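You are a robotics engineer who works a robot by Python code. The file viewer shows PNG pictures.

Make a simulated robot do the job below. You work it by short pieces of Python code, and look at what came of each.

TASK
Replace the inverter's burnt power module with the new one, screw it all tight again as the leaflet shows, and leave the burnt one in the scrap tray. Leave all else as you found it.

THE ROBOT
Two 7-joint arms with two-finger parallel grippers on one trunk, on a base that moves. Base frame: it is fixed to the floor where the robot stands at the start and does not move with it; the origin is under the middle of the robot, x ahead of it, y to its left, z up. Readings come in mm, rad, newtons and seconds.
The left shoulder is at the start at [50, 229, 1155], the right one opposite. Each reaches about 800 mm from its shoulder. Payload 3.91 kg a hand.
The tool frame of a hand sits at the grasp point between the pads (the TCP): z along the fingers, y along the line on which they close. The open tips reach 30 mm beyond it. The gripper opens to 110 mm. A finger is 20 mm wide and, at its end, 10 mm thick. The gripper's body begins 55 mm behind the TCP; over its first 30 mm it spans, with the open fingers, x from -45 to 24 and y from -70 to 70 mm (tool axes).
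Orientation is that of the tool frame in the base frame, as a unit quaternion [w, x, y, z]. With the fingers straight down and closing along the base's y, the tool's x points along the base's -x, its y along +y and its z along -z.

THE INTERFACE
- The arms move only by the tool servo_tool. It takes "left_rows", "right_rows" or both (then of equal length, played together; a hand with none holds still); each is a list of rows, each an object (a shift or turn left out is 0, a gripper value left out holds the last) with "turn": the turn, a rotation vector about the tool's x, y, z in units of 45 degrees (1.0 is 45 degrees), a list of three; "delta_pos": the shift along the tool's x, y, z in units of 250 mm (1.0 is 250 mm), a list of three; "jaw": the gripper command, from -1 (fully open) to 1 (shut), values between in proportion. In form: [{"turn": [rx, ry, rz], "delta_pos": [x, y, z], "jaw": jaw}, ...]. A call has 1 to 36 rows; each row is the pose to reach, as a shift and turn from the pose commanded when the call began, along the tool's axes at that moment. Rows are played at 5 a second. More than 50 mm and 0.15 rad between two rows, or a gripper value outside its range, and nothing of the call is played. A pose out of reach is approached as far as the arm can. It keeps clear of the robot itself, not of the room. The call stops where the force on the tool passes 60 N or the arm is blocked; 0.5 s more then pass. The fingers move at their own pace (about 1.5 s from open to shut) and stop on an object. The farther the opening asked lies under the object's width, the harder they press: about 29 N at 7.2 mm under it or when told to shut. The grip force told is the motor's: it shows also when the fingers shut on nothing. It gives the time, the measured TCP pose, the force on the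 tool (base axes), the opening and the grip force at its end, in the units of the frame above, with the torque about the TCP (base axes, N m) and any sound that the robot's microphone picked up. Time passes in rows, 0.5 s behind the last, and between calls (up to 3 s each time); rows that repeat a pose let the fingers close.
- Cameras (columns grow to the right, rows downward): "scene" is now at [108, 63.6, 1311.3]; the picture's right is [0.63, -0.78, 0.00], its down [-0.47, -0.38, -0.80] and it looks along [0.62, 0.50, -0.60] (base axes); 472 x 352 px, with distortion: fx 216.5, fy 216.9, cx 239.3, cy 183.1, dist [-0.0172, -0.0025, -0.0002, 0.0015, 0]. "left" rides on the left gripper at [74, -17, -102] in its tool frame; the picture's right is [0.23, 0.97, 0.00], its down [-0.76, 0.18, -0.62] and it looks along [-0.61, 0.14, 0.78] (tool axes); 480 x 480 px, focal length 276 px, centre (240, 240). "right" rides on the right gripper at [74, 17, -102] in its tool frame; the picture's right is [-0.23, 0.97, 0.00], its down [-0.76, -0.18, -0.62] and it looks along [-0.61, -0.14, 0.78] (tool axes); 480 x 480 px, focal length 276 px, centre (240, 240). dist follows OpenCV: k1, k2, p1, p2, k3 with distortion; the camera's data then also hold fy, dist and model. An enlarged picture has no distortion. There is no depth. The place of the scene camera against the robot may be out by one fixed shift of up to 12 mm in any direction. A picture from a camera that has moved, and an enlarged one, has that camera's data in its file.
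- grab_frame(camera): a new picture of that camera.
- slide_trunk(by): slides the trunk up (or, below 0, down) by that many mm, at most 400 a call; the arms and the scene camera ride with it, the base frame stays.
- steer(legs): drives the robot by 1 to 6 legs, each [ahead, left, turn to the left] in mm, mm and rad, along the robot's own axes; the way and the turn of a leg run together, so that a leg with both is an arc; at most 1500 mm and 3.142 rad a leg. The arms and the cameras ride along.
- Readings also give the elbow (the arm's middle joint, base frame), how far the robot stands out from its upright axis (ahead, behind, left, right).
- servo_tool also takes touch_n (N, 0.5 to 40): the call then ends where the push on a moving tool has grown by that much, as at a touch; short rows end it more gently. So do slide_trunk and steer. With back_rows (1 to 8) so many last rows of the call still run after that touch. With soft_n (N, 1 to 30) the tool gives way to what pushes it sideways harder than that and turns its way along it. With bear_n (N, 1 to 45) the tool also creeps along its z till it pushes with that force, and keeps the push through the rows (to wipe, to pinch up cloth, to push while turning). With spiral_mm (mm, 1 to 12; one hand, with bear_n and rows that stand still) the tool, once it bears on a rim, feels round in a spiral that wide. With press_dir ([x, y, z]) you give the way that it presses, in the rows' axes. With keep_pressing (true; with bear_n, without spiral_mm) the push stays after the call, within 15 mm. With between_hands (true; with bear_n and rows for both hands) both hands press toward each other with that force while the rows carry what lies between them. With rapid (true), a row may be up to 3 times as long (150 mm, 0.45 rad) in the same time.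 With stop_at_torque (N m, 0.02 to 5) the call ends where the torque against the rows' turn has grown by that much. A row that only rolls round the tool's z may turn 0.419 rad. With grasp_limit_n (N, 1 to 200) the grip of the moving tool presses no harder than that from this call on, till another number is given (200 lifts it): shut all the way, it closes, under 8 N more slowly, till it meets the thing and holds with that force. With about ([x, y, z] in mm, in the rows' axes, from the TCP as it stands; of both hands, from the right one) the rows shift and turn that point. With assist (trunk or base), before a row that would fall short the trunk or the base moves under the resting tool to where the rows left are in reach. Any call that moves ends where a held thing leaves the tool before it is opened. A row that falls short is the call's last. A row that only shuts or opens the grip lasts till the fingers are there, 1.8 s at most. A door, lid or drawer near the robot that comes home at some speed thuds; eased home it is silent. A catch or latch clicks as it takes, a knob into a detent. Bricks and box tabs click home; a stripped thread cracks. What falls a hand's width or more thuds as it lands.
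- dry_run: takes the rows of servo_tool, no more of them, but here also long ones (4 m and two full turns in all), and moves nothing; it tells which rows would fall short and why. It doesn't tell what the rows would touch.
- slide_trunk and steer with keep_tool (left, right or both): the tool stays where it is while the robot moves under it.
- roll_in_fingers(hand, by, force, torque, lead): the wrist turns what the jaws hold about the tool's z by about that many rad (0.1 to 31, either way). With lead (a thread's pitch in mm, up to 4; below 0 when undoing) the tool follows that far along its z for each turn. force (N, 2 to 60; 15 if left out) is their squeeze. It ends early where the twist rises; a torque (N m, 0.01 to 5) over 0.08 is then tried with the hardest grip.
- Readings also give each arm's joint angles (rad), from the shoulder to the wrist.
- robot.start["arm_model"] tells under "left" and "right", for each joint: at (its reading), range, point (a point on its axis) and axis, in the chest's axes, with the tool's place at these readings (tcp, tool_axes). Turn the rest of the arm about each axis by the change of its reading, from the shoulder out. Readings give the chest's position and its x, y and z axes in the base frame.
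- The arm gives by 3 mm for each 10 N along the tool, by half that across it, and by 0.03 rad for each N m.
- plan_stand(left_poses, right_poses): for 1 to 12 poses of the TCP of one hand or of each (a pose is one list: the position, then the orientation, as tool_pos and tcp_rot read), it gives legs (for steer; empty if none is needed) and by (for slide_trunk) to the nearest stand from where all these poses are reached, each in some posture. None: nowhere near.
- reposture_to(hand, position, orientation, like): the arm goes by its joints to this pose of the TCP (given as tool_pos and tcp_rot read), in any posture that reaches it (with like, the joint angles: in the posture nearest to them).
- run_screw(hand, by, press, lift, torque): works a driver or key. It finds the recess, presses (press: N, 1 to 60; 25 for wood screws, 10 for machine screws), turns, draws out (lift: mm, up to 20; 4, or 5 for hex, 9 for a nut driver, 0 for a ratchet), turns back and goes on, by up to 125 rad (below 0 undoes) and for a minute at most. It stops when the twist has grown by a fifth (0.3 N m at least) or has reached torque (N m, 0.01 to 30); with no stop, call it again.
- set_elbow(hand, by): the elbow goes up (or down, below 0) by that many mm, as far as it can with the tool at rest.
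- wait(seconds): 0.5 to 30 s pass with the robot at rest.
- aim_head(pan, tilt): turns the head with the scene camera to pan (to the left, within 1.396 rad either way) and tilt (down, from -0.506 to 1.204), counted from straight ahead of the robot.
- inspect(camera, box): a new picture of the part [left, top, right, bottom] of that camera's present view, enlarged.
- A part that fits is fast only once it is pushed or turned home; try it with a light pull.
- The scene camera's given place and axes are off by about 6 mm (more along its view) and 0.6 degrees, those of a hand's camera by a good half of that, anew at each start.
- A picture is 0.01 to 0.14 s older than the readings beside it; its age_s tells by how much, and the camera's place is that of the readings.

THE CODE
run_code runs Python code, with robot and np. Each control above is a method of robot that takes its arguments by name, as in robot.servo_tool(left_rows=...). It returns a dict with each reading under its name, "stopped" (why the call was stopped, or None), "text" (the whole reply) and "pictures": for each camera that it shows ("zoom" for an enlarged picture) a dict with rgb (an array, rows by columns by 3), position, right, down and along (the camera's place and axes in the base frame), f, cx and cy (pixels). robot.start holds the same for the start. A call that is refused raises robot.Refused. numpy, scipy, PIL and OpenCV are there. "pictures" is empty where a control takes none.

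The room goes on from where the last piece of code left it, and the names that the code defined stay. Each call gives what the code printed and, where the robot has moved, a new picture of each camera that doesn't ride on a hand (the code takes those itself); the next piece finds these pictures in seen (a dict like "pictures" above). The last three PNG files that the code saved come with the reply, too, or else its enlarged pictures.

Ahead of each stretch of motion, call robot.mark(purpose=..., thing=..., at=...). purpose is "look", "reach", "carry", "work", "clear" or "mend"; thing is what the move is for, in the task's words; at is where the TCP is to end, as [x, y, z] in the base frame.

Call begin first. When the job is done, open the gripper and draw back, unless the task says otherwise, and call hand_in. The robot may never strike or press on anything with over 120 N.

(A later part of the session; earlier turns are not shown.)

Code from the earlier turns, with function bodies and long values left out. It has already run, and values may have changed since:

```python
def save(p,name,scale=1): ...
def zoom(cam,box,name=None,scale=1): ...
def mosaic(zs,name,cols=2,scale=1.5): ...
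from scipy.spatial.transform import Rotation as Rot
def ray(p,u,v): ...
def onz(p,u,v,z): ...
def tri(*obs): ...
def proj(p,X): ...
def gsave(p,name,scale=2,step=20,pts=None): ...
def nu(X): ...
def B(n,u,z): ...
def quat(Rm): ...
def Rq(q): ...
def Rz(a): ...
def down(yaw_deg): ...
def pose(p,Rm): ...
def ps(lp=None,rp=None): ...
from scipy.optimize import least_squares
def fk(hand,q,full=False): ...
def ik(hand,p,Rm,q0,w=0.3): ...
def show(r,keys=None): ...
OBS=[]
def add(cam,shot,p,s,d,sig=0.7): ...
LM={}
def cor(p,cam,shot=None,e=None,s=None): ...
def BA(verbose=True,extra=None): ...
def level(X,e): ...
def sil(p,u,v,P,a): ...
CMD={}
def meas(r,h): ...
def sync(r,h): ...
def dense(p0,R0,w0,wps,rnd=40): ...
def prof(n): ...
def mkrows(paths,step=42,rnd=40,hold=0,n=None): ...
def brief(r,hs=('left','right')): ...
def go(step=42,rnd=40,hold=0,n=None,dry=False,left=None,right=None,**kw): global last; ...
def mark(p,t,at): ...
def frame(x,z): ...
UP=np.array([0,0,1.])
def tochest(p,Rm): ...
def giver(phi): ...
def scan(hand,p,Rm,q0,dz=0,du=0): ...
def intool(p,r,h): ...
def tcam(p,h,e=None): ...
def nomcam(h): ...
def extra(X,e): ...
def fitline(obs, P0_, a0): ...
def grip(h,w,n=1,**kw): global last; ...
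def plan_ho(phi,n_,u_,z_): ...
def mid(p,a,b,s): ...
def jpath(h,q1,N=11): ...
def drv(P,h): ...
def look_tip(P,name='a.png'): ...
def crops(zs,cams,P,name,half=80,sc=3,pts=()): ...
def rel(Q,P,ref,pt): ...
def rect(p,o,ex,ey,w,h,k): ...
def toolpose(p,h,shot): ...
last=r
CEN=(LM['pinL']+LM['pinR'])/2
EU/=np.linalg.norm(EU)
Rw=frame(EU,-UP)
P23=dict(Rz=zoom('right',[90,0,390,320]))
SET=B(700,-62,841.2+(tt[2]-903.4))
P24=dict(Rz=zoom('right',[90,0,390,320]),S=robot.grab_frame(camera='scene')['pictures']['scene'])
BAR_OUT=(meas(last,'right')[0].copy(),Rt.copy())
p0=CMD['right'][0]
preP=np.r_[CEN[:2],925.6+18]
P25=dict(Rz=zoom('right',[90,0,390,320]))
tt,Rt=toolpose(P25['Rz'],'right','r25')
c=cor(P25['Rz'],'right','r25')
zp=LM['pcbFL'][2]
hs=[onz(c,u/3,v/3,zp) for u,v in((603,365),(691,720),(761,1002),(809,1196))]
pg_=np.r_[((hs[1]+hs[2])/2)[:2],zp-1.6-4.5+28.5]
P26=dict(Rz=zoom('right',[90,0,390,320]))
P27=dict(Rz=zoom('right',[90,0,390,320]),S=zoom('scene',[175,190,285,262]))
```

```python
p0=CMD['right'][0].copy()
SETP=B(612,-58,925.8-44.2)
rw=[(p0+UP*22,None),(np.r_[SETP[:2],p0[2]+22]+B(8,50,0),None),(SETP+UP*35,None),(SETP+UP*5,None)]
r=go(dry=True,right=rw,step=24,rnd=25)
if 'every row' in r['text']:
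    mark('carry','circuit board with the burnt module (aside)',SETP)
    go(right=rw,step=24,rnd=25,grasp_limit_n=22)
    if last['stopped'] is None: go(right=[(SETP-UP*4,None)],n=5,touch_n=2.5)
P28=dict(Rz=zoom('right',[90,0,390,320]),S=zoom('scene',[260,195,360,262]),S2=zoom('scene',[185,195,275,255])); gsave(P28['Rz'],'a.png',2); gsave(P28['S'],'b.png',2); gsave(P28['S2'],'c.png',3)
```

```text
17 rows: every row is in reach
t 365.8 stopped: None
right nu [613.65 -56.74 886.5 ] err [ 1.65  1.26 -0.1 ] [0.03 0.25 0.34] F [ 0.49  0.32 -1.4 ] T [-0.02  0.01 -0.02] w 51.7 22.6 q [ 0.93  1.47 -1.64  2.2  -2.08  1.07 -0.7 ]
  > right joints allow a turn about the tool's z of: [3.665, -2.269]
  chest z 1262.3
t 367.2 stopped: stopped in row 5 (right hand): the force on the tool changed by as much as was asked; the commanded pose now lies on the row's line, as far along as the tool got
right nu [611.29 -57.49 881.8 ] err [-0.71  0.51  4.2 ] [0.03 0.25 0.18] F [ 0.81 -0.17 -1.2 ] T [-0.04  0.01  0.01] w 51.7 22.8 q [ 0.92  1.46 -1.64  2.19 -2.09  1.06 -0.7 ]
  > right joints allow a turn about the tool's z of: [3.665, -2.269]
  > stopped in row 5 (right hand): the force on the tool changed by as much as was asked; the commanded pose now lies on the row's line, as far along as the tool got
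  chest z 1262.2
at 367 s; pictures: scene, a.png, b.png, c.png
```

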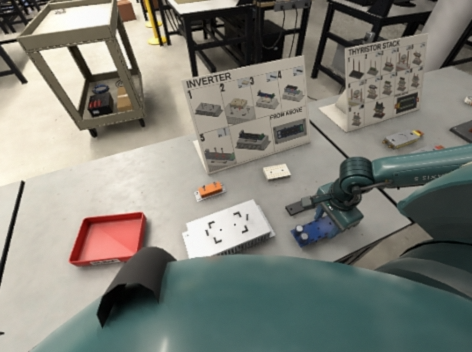

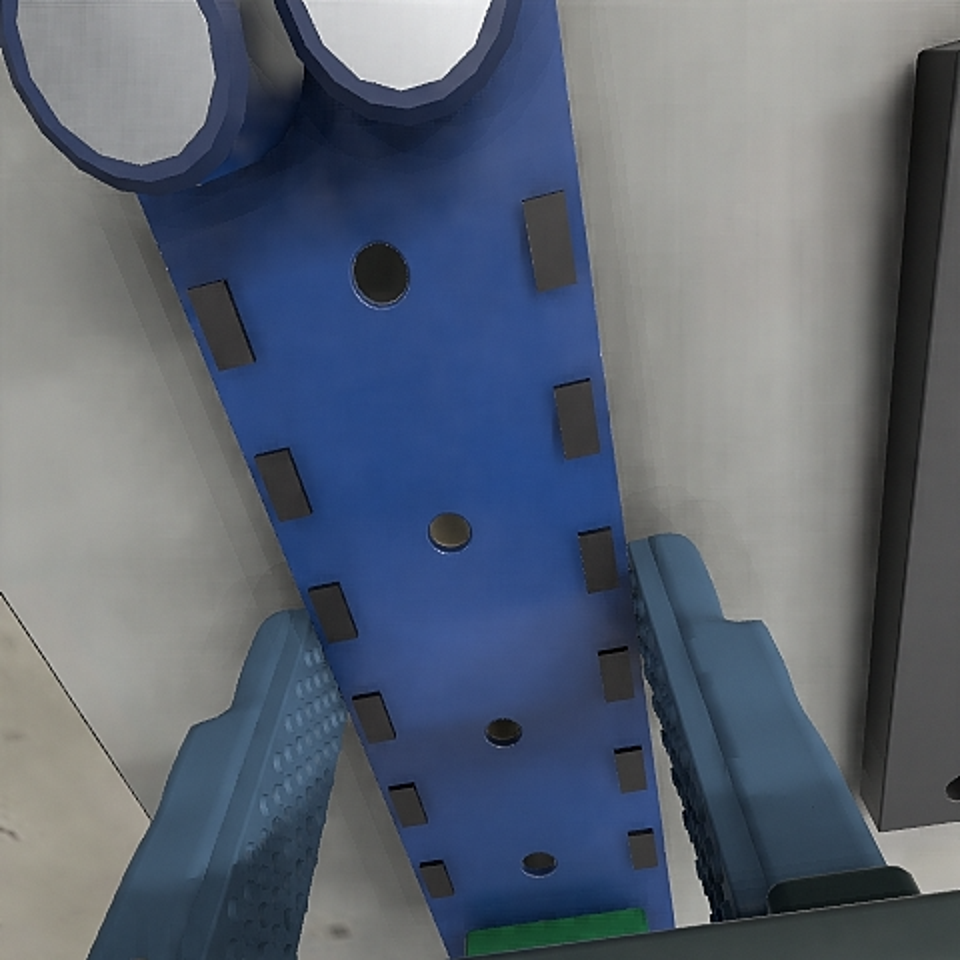

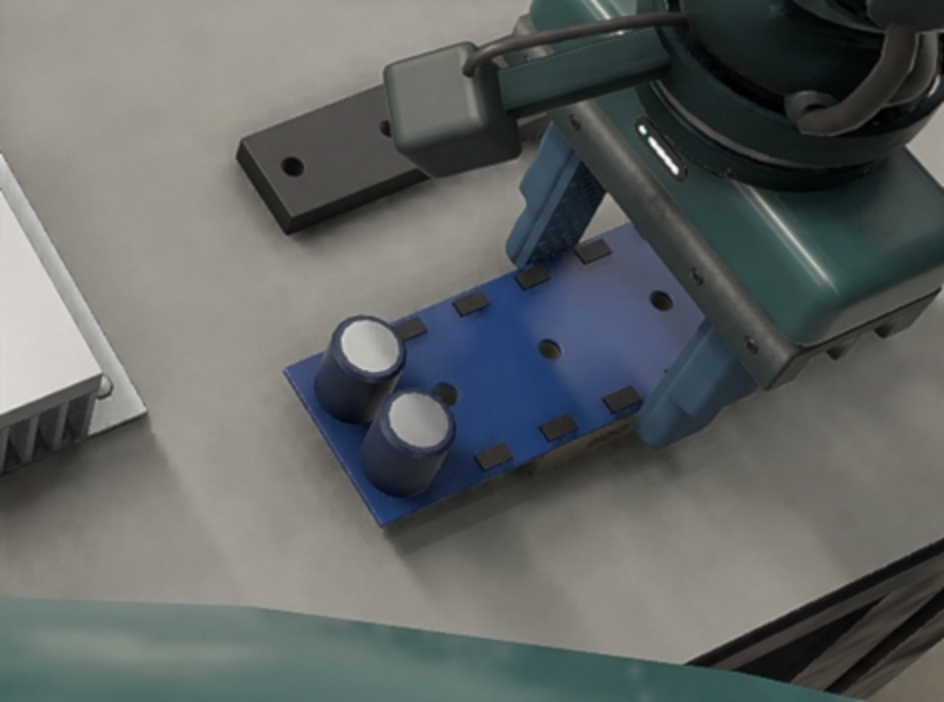

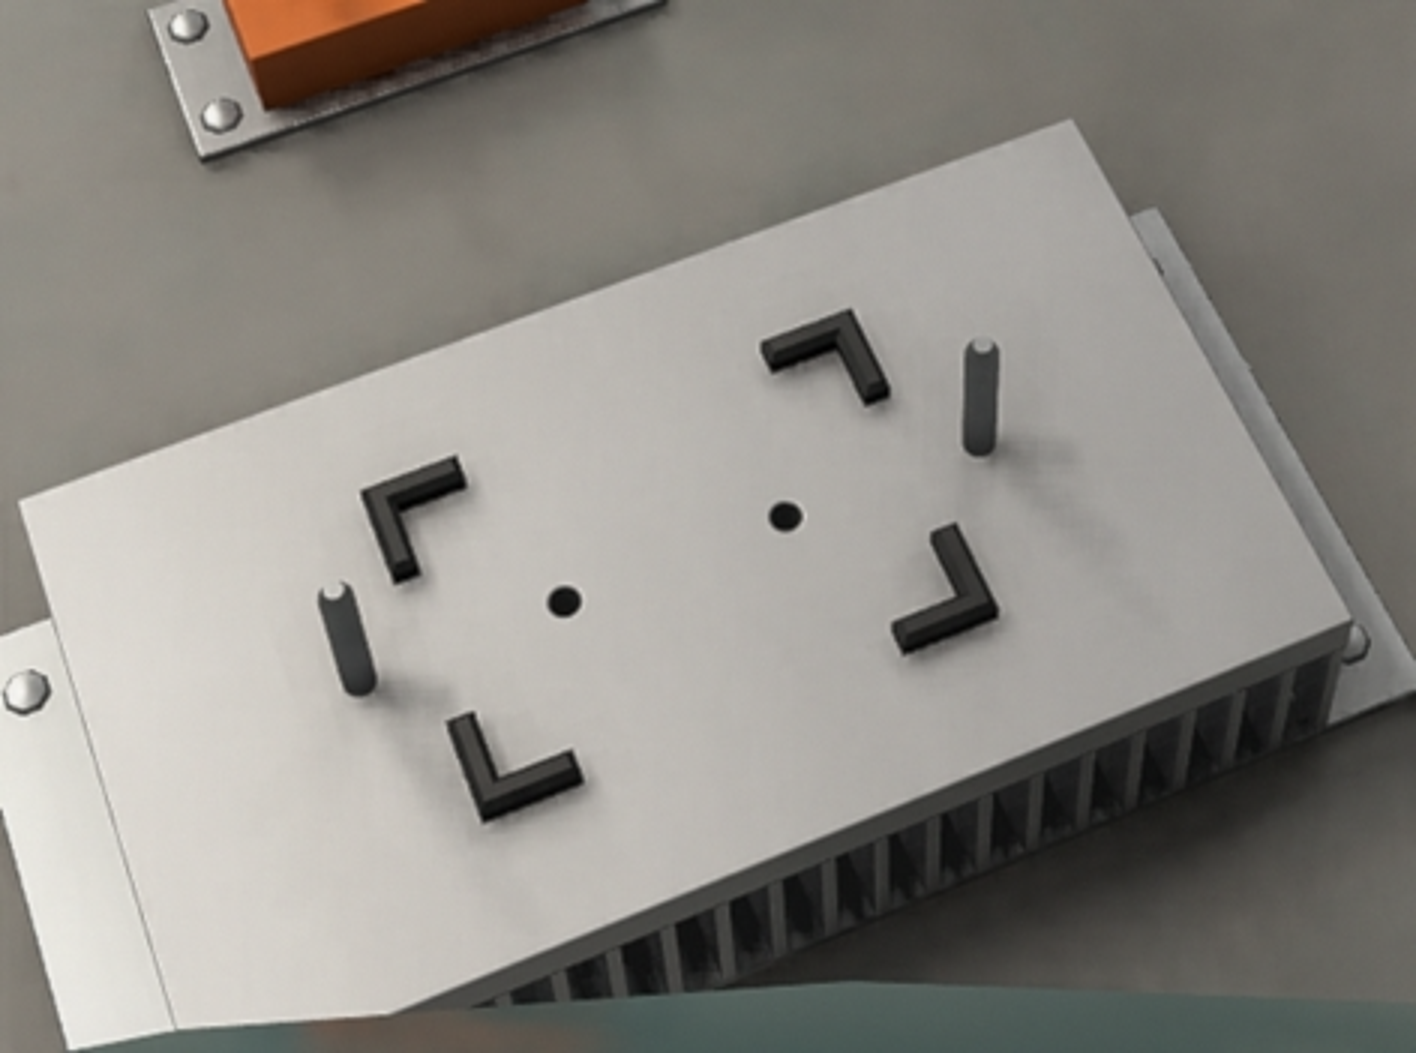

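```python
add('scene','s28',P28['S2'],3,dict(pinL=(334,590),pinR=(982,346),hsBL=(20,502),hsBR=(1072,120),hsFR=(1351,620),plFL=(203,158),thL=(564,601),thR=(785,516)))
PCB_OUT=(meas(last,'right')[0].copy(),CMD['right'][1].copy())
mark('clear','circuit board',CMD['right'][0]+UP*30)
grip('right',66)
CMD['right']=(CMD['right'][0],Rw); p0=CMD['right'][0]
MC=(LM['mL']+LM['mR'])/2; em=(LM['mFL']+LM['mBL']-LM['mFR']-LM['mBR']); em[2]=0; Rm_=frame(em,-UP); print(nu(MC),np.degrees(nu(Rm_[:,0])[0]))
preM=np.r_[MC[:2],873.5+28]
mark('reach','new power module',np.r_[MC[:2],873.5])
go(right=[(p0+UP*48,Rw,68),(np.r_[MC[:2],930]-B(20,0,0),Rm_,70),(preM,Rm_,70)],step=38,rnd=25)
P29=dict(Rz=zoom('right',[110,40,370,320]),S=zoom('scene',[270,195,370,262])); gsave(P29['Rz'],'a.png',3); gsave(P29['S'],'b.png',2)
```

```text
t 367.7 stopped: None
right nu [612.36 -56.89 880.3 ] err [ 1.07  0.59 -1.5 ] [-0.06 -0.1   0.  ] F [-0.54  0.71  0.1 ] T [-0.01  0.02  0.  ] w 66.8 0.0 q [ 0.92  1.46 -1.64  2.19 -2.09  1.06 -0.7 ]
  > right joints allow a turn about the tool's z of: [3.665, -2.269]
  chest z 1262.3
[846.42 -41.65 856.53] 11.46586662148108
t 370.1 stopped: None
right nu [848.13 -40.65 899.9 ] err [ 1.72  1.   -1.6 ] [-0.11  0.23  0.19] F [ 0.81 -0.84 -0.4 ] T [0.   0.03 0.02] w 69.6 0.1 q [ 1.13  0.88 -1.45  1.37 -1.8   1.31 -0.88]
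  > right joints allow a turn about the tool's z of: [3.84, -2.094]
  chest z 1263.5
at 370 s; pictures: scene, a.png, b.png
```

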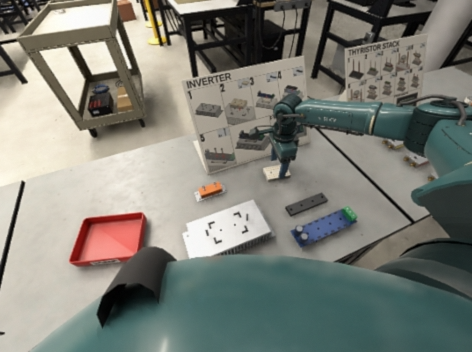

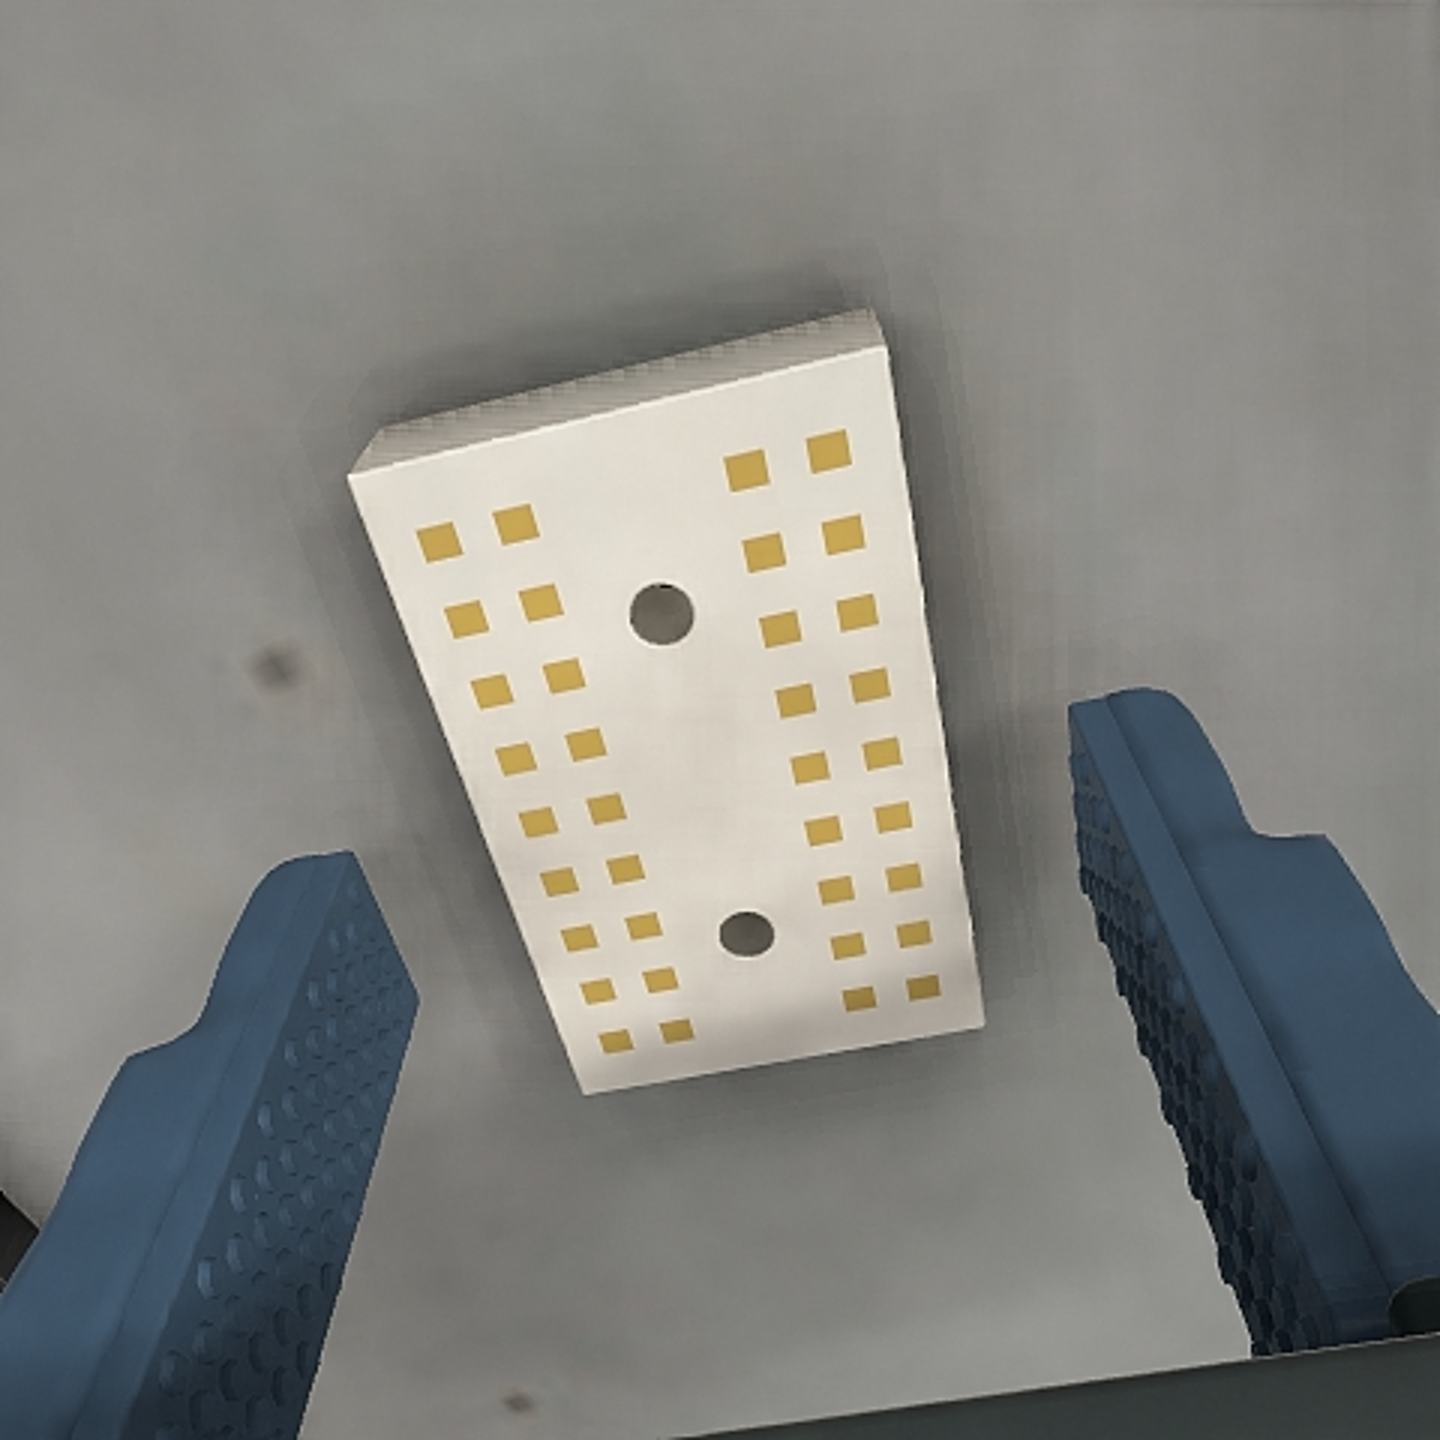

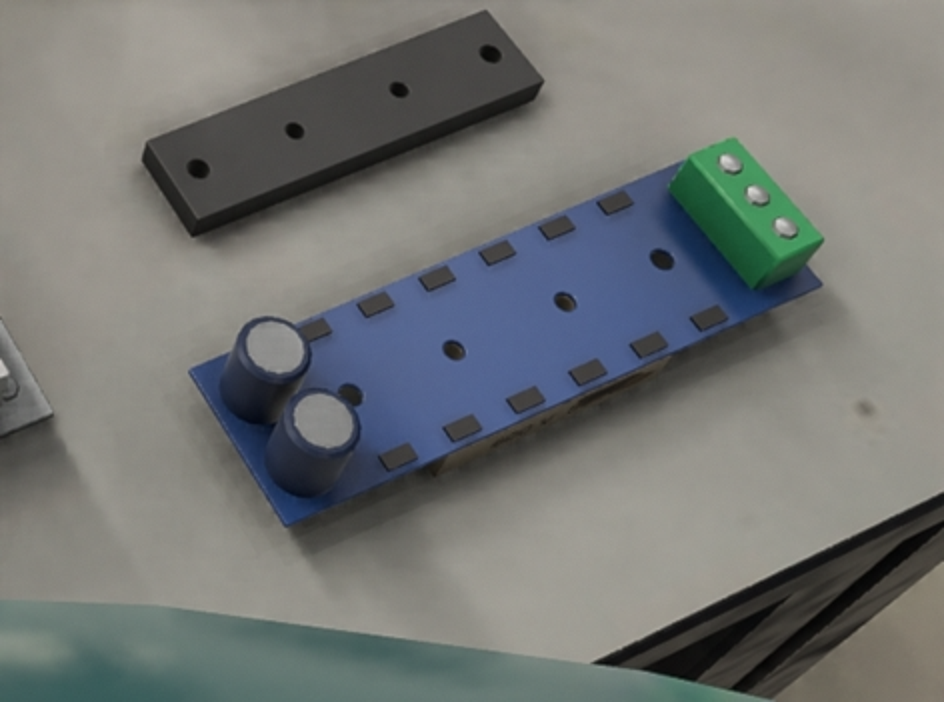

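```python
add('right','r29',P29['Rz'],3,dict(mL=(662,614),mR=(747,934),mFL=(349,476),mBL=(886,347),mFR=(584,1094),mBR=(984,1026),sp2=(273,669),sp4=(518,1403)))
names,sds=BA(extra=extra,verbose=True)
tt,Rt=toolpose(P29['Rz'],'right','r29'); print('tcp',nu(tt),nu(meas(last,'right')[0]),np.degrees(nu(Rt[:,2])),np.degrees(nu(Rt[:,0])[0]))
for n in('mL','mR','mFL','mBL','mFR','mBR','sp2'): print(n,nu(LM[n]))
MC=(LM['mL']+LM['mR'])/2; em=(LM['mFL']+LM['mBL']-LM['mFR']-LM['mBR']); em[2]=0; Rm_=frame(em,-UP)
CMD['right']=(tt.copy(),Rt.copy())
go(right=[(np.r_[MC[:2],MC[2]-11.5+28.5],Rm_,62)],n=5)
grip('right',0,n=1,grasp_limit_n=20)
P30=dict(Rz=zoom('right',[110,40,370,320])); gsave(P30['Rz'],'a.png',3)
```

```text
rms 3.7488852060422952 outliers [('s3', 'sp4', array([ 16. , -16.3])), ('r5', 'sp4', array([15.7, -0.5])), ('r29', 'sp4', array([-91.1,  -3.2]))]
scene [ -4.51  -0.73 -16.26] [-0.01 -0.29  0.64] sd [0.92 1.01 1.12]
left [-1.62  0.44  3.17] [-0.16  0.14 -0.1 ] sd [0.39 0.71 0.81]
right [ 0.41 -4.16  5.23] [ 0.39  0.01 -0.29] sd [0.2  0.63 0.74]
tcp [846.94 -42.14 899.58] [848.13 -40.65 899.9 ] [ -0.16   0.18 -57.3 ] 11.49963041382512
mL [849.86 -21.31 856.7 ]
mR [842.   -60.44 856.73]
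mFL [828.65   3.2  856.29]
mBL [879.01  -7.3  856.19]
mFR [812.67 -75.37 856.12]
mBR [863.08 -84.81 856.91]
sp2 [802.73 -14.23 841.25]
t 371.3 stopped: None
right nu [847.32 -39.81 874.2 ] err [1.39 1.07 0.49] [-0.02  0.16  0.19] F [-0.27 -0.09 -0.4 ] T [-0.02  0.02  0.01] w 62.6 0.1 q [ 1.09  0.84 -1.46  1.32 -1.82  1.26 -0.89]
  > right joints allow a turn about the tool's z of: [3.84, -2.094]
  chest z 1263.5
t 372.3 stopped: None
right nu [846.87 -39.81 874.3 ] err [0.94 1.06 0.59] [-0.05 -0.25  0.19] F [ 0.59 -0.4   1.  ] T [0.08 0.03 0.03] w 51.3 19.7 q [ 1.09  0.85 -1.46  1.33 -1.83  1.25 -0.89]
  > right joints allow a turn about the tool's z of: [3.84, -2.094]
  chest z 1263.5
at 372 s; pictures: scene, a.png
```

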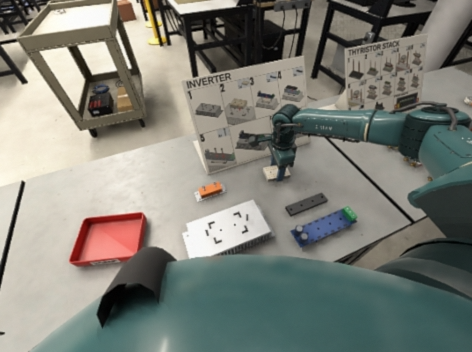

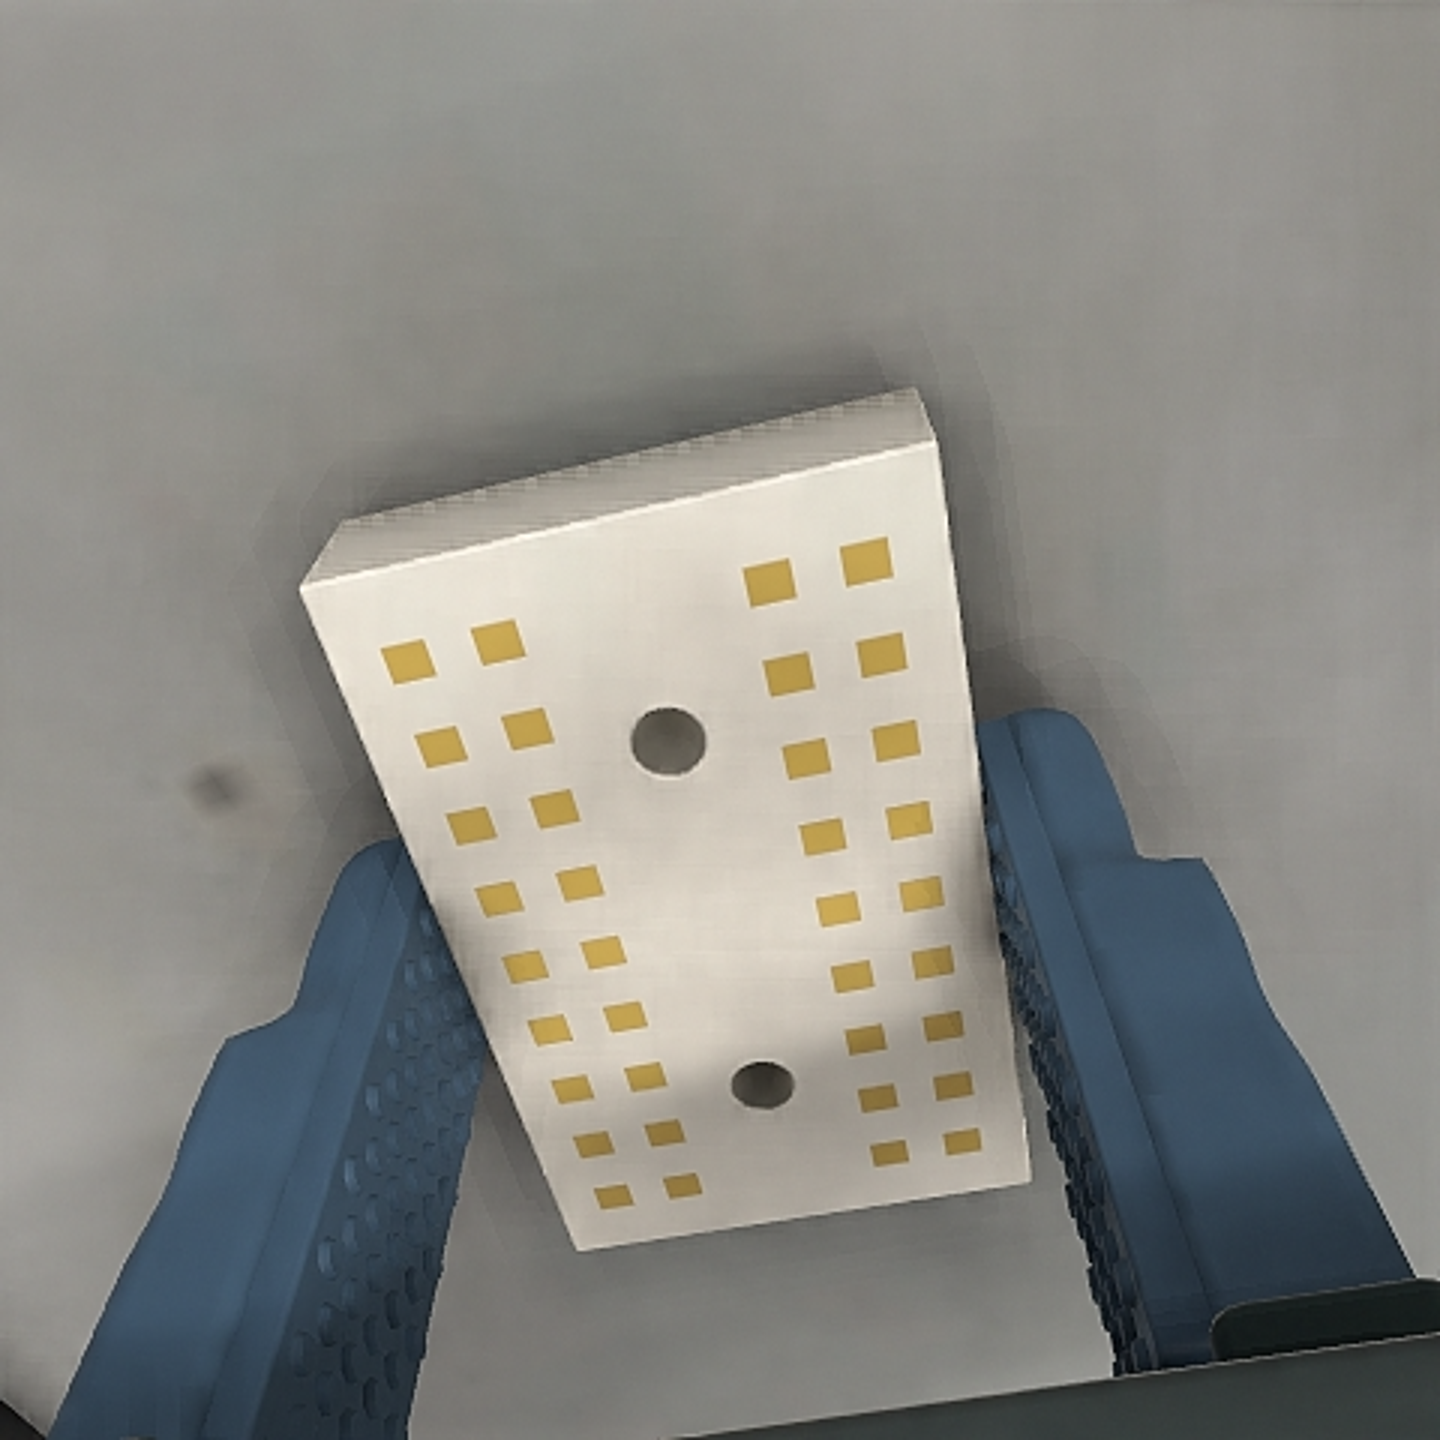

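```python
OBS[:]=[o for o in OBS if not(o[1]=='r29' and o[3]=='sp4')]
names,sds=BA(extra=extra,verbose=True)
def fit_plate(ct,obs,z0,tilt=False):
    # obs: ((mx,my,mz),(u,v)); model axes = tool axes
    def mk(x): return x[:3],Rot.from_rotvec([x[4] if tilt else 0,x[5] if tilt else 0,x[3]]).as_matrix()
    def f(x):
        t,Rm=mk(x); return np.r_[np.concatenate([proj(ct,t+Rm@np.array(m,float))-np.array(uv) for m,uv in obs]),x[4:]*20]
    s=least_squares(f,[0,0,z0,0,0,0]); print('fit',s.x[:3],np.degrees(s.x[3:]),'res',s.fun[:-2].round(1)); return mk(s.x)
ct=tcam(P30['Rz'],'right')
ob=[((20,0,0),(668,741)),((-20,0,0),(762,1085)),((40,-25.8,0),(301,588)),((40,25.8,0),(936,441)),((-40,-25.8,0),(579,1251)),((-40,25.8,0),(1031,1181))]
ob=[(m,(u/3,v/3)) for m,(u,v) in ob]
tm,Rmm=fit_plate(ct,ob,17,True); tm,Rmm=fit_plate(ct,ob,17)
cS=cor(P28['S2'],'scene','s28'); zh=np.mean([LM[k][2] for k in('hsFR','hsBR','hsFL','hsBL')]); print(zh)
print('thread holes',nu(onz(cS,564/3,601/3,zh)),nu(onz(cS,785/3,516/3,zh)),nu(LM['scL']),nu(LM['scR']))
CEN=(LM['scL']+LM['scR']+LM['pinL']+LM['pinR'])/4; print(nu(CEN))
Rin=Rw@Rmm.T; MOD_IN=np.r_[CEN[:2],zh+16]-Rin@tm; print(nu(MOD_IN))
p0=CMD['right'][0].copy()
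rw=[(p0+UP*55,None),(np.r_[p0[:2],968]+B(-50,60,0),None),(np.r_[MOD_IN[:2],968]+B(5,-15,0),Rin),(MOD_IN+UP*30,Rin),(MOD_IN+UP*8,Rin)]
mark('carry','new power module',MOD_IN)
go(right=rw,step=32,rnd=22)
P31=dict(Rz=zoom('right',[90,0,390,320]),S=zoom('scene',[185,195,275,255])); gsave(P31['Rz'],'a.png',3); gsave(P31['S'],'b.png',3)
```

```text
rms 0.4250154405990123 outliers []
scene [ -4.78  -0.76 -16.66] [-0.01 -0.26  0.61] sd [0.92 1.01 1.11]
left [-1.56  0.58  3.04] [-0.16  0.13 -0.12] sd [0.39 0.7  0.81]
right [ 0.41 -4.09  5.14] [ 0.37  0.02 -0.33] sd [0.2  0.62 0.73]
fit [-0.56  0.03 16.92] [-0.01 -0.07 -0.05] res [ 0.5  0.6  0.4 -0.1 -0.2 -0.3 -0.3 -0.1 -0.1  0.  -0.2  0. ]
fit [-0.55  0.03 16.89] [0.01 0.   0.  ] res [ 0.5  0.6  0.4 -0.2 -0.2 -0.3 -0.2 -0.1 -0.1  0.  -0.2 -0.1]
885.192095208188
thread holes [708.92 214.07 885.19] [707.99 173.93 885.19] [708.55 214.06 919.59] [707.73 173.95 919.65]
[708.05 193.97 919.12]
[708.03 194.52 918.09]
t 375.5 stopped: None
right nu [708.35 195.75 926.9 ] err [0.33 1.23 0.81] [ 0.06  0.1  -0.08] F [ 0.8  0.5 -0.4] T [ 0.01  0.02 -0.02] w 51.3 19.3 q [ 1.12  0.59 -1.55  1.98 -2.    1.5  -0.17]
  > right joints allow a turn about the tool's z of: [3.491, -2.967]
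  chest z 1260.7
at 376 s; pictures: scene, a.png, b.png
```

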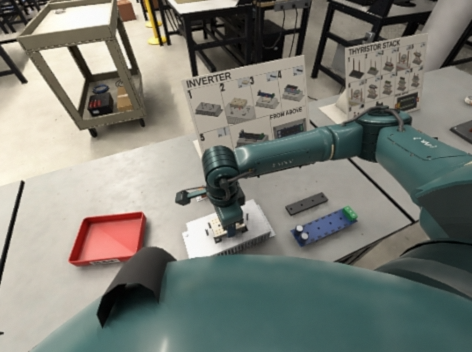

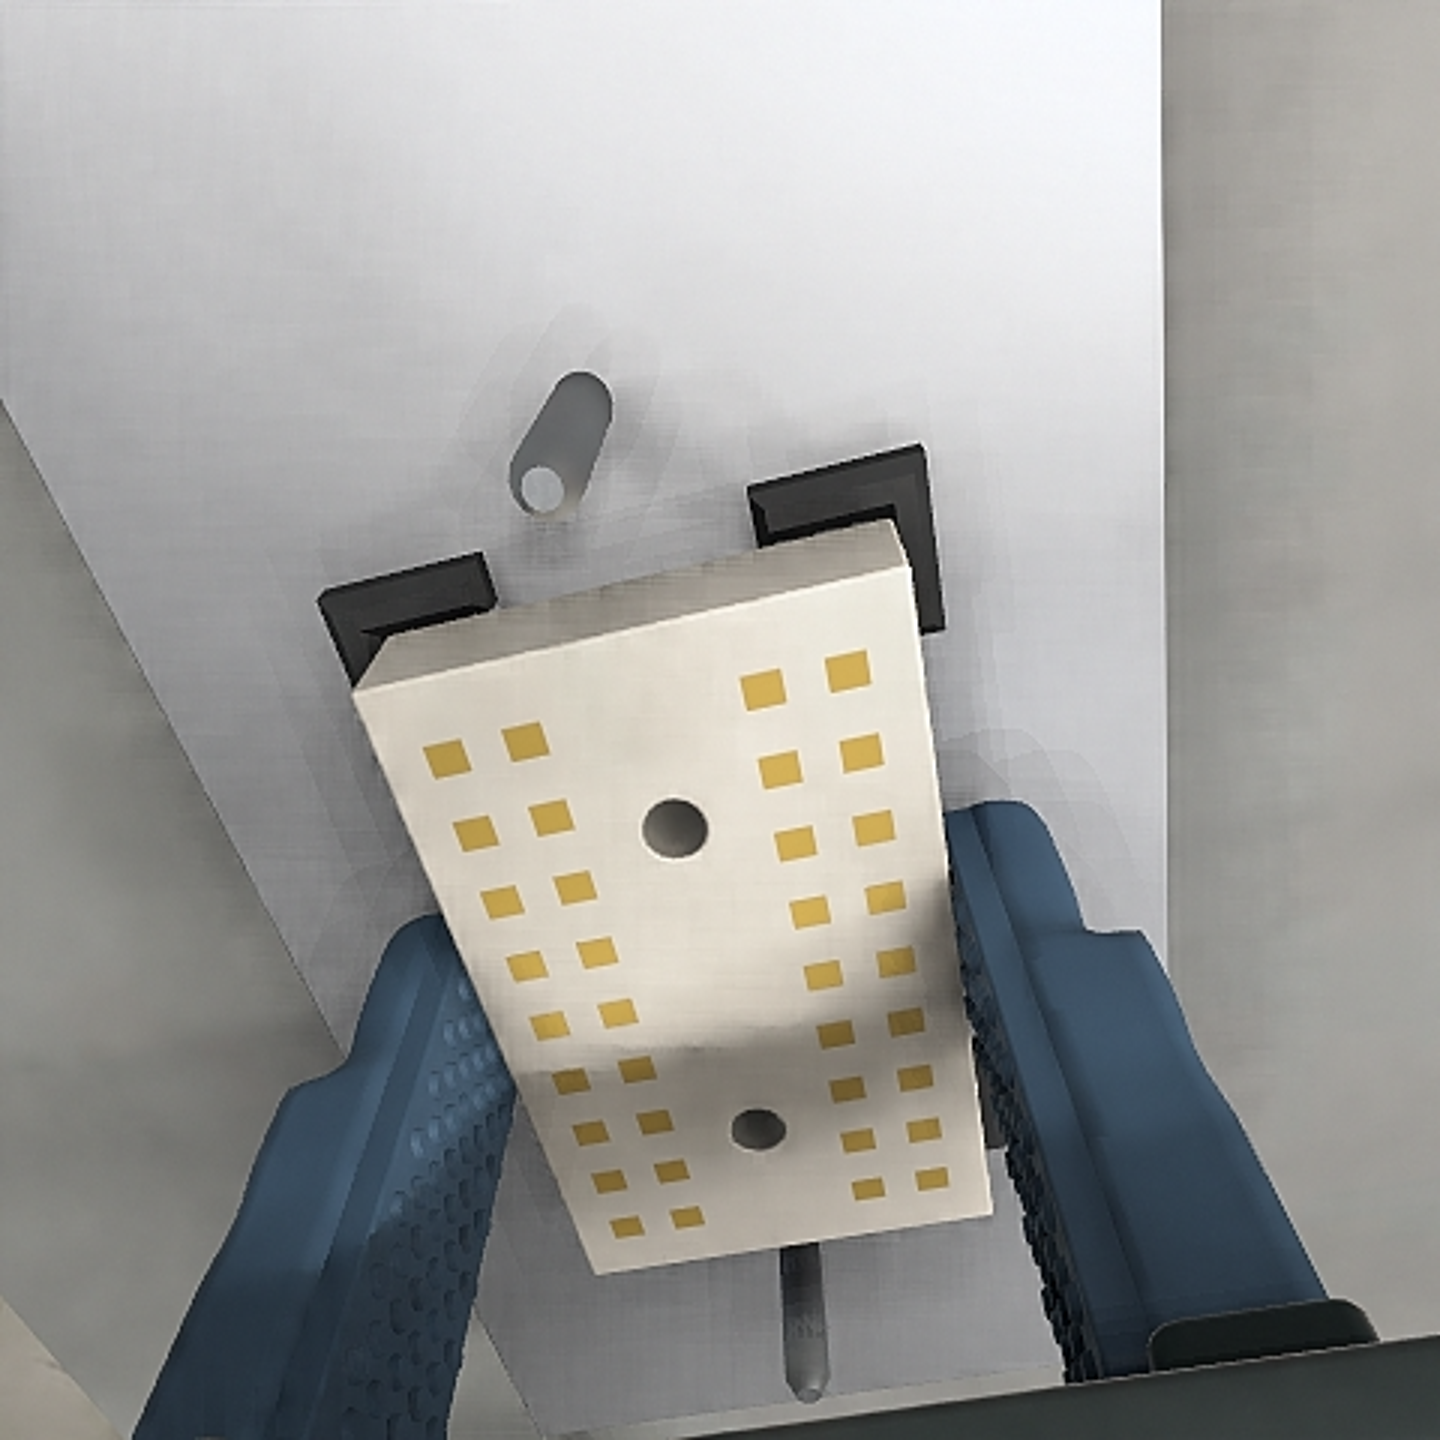

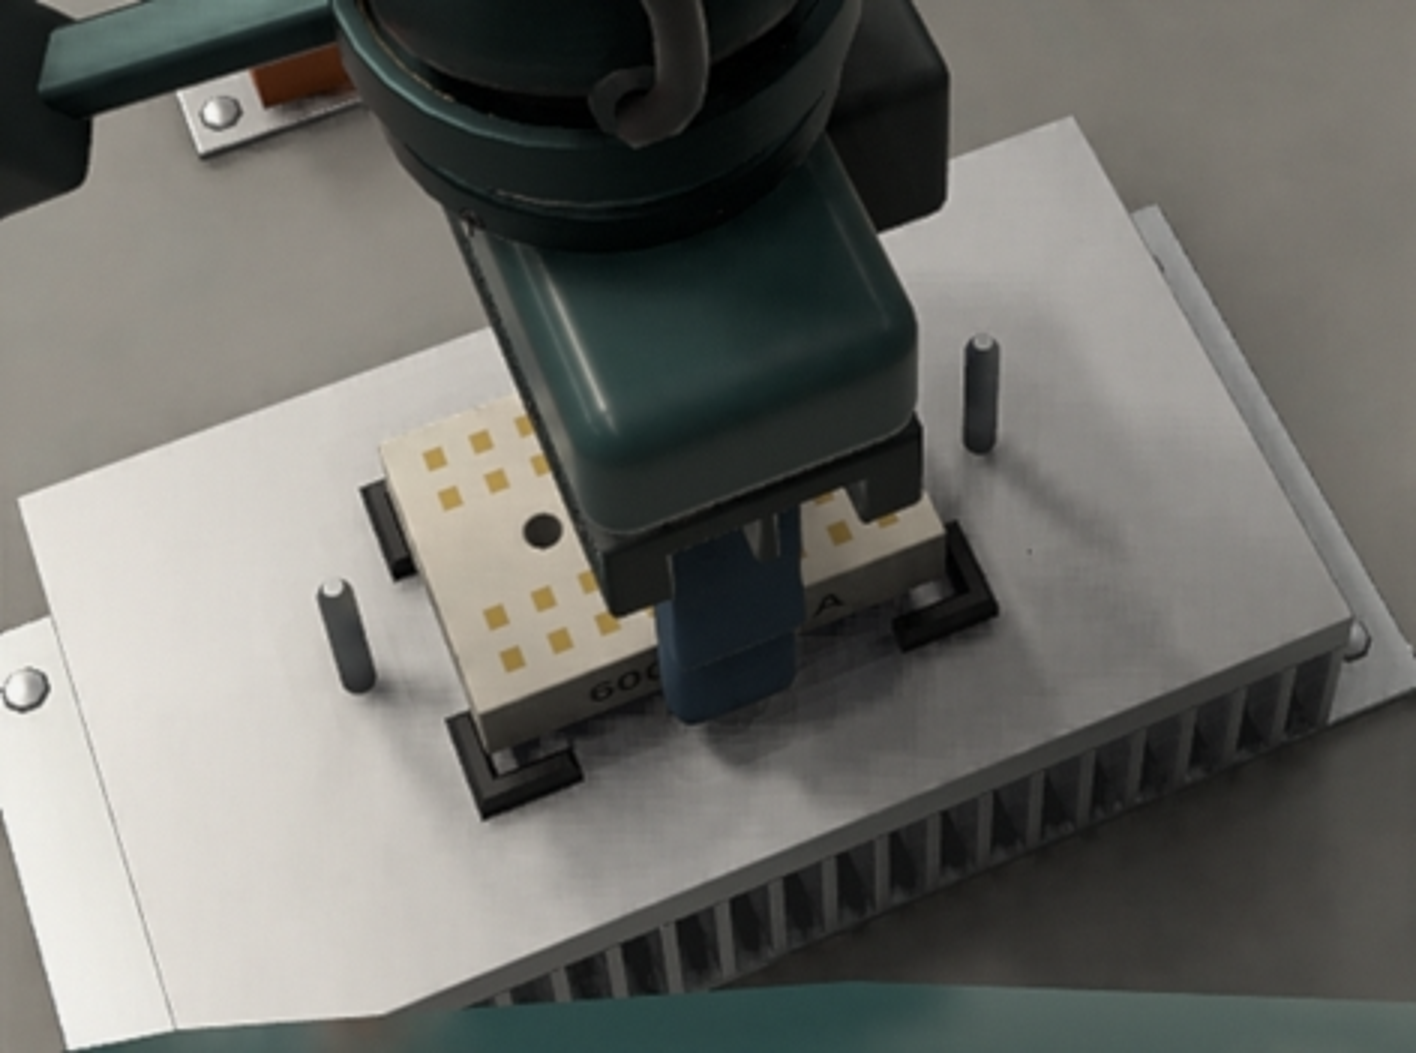

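```python
add('right','r26',P26['Rz'],3,dict(pinL=(548,452),pinR=(811,1382),hsFR=(541,1424),brBL=(933,418),brBL2=(954,606)))
add('right','r31',P31['Rz'],3,dict(pinL=(542,489),pinR=(808,1394),brBL=(923,444),brBL2=(945,628)))
names,sds=BA(extra=extra,verbose=False)
tt,Rt=toolpose(P31['Rz'],'right','r31'); print('tcp',nu(tt),nu(meas(last,'right')[0]),np.degrees(nu(Rt[:,2])),np.degrees(nu(Rt[:,0])[0]))
CEN=(LM['scL']+LM['scR']+LM['pinL']+LM['pinR'])/4; zh=np.mean([LM[k][2] for k in('hsFR','hsBR','hsFL','hsBL')])
ct=tcam(P31['Rz'],'right')
ob=[((20,0,0),(675,828)),((-20,0,0),(758,1129)),((40,-25.8,0),(353,691)),((40,25.8,0),(909,566)),((-40,-25.8,0),(597,1274)),((-40,25.8,0),(992,1214))]
tm,Rmm=fit_plate(ct,[(m,(u/3,v/3)) for m,(u,v) in ob],17)
print('module centre off',nu(tt+Rt@tm-np.r_[CEN[:2],zh+16]),'yaw',np.degrees(nu(Rt@Rmm[:,0])[0]-nu(EU)[0]))
Rin=Rw@Rmm.T; MOD_IN=np.r_[CEN[:2],zh+16]-Rin@tm
CMD['right']=(tt.copy(),Rt.copy())
go(right=[(MOD_IN+UP*6,Rin),(MOD_IN-UP*4,Rin)],n=8,rnd=0,touch_n=4)
P32=dict(Rz=zoom('right',[90,0,390,320]),S=zoom('scene',[185,195,275,255])); gsave(P32['Rz'],'a.png',3); gsave(P32['S'],'b.png',3)
```

```text
tcp [709.23 195.76 925.73] [708.35 195.75 926.9 ] [ -0.04   0.12 -57.3 ] 1.423301644662411
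fit [-0.42  0.08 16.84] [0.07 0.   0.  ] res [ 0.4  0.3 -0.1 -0.1 -0.   0.4  0.1 -0.4 -0.4  0.1 -0.2 -0.3]
module centre off [1.31 1.42 7.59] yaw 0.16316957271664997
t 377.2 stopped: stopped in row 6 (right hand): the force on the tool changed by as much as was asked; the commanded pose now lies on the row's line, as far along as the tool got
right nu [707.07 194.26 922.9 ] err [-0.83 -0.11  8.76] [ 0.12  0.19 -0.05] F [ 0.34  1.17 -1.  ] T [ 0.08 -0.03  0.06] w 51.3 19.4 q [ 1.11  0.6  -1.56  1.98 -2.02  1.49 -0.17]
  > right joints allow a turn about the tool's z of: [3.491, -2.967]
  > stopped in row 6 (right hand): the force on the tool changed by as much as was asked; the commanded pose now lies on the row's line, as far along as the tool got
  chest z 1260.6
at 377 s; pictures: scene, a.png, b.png
```

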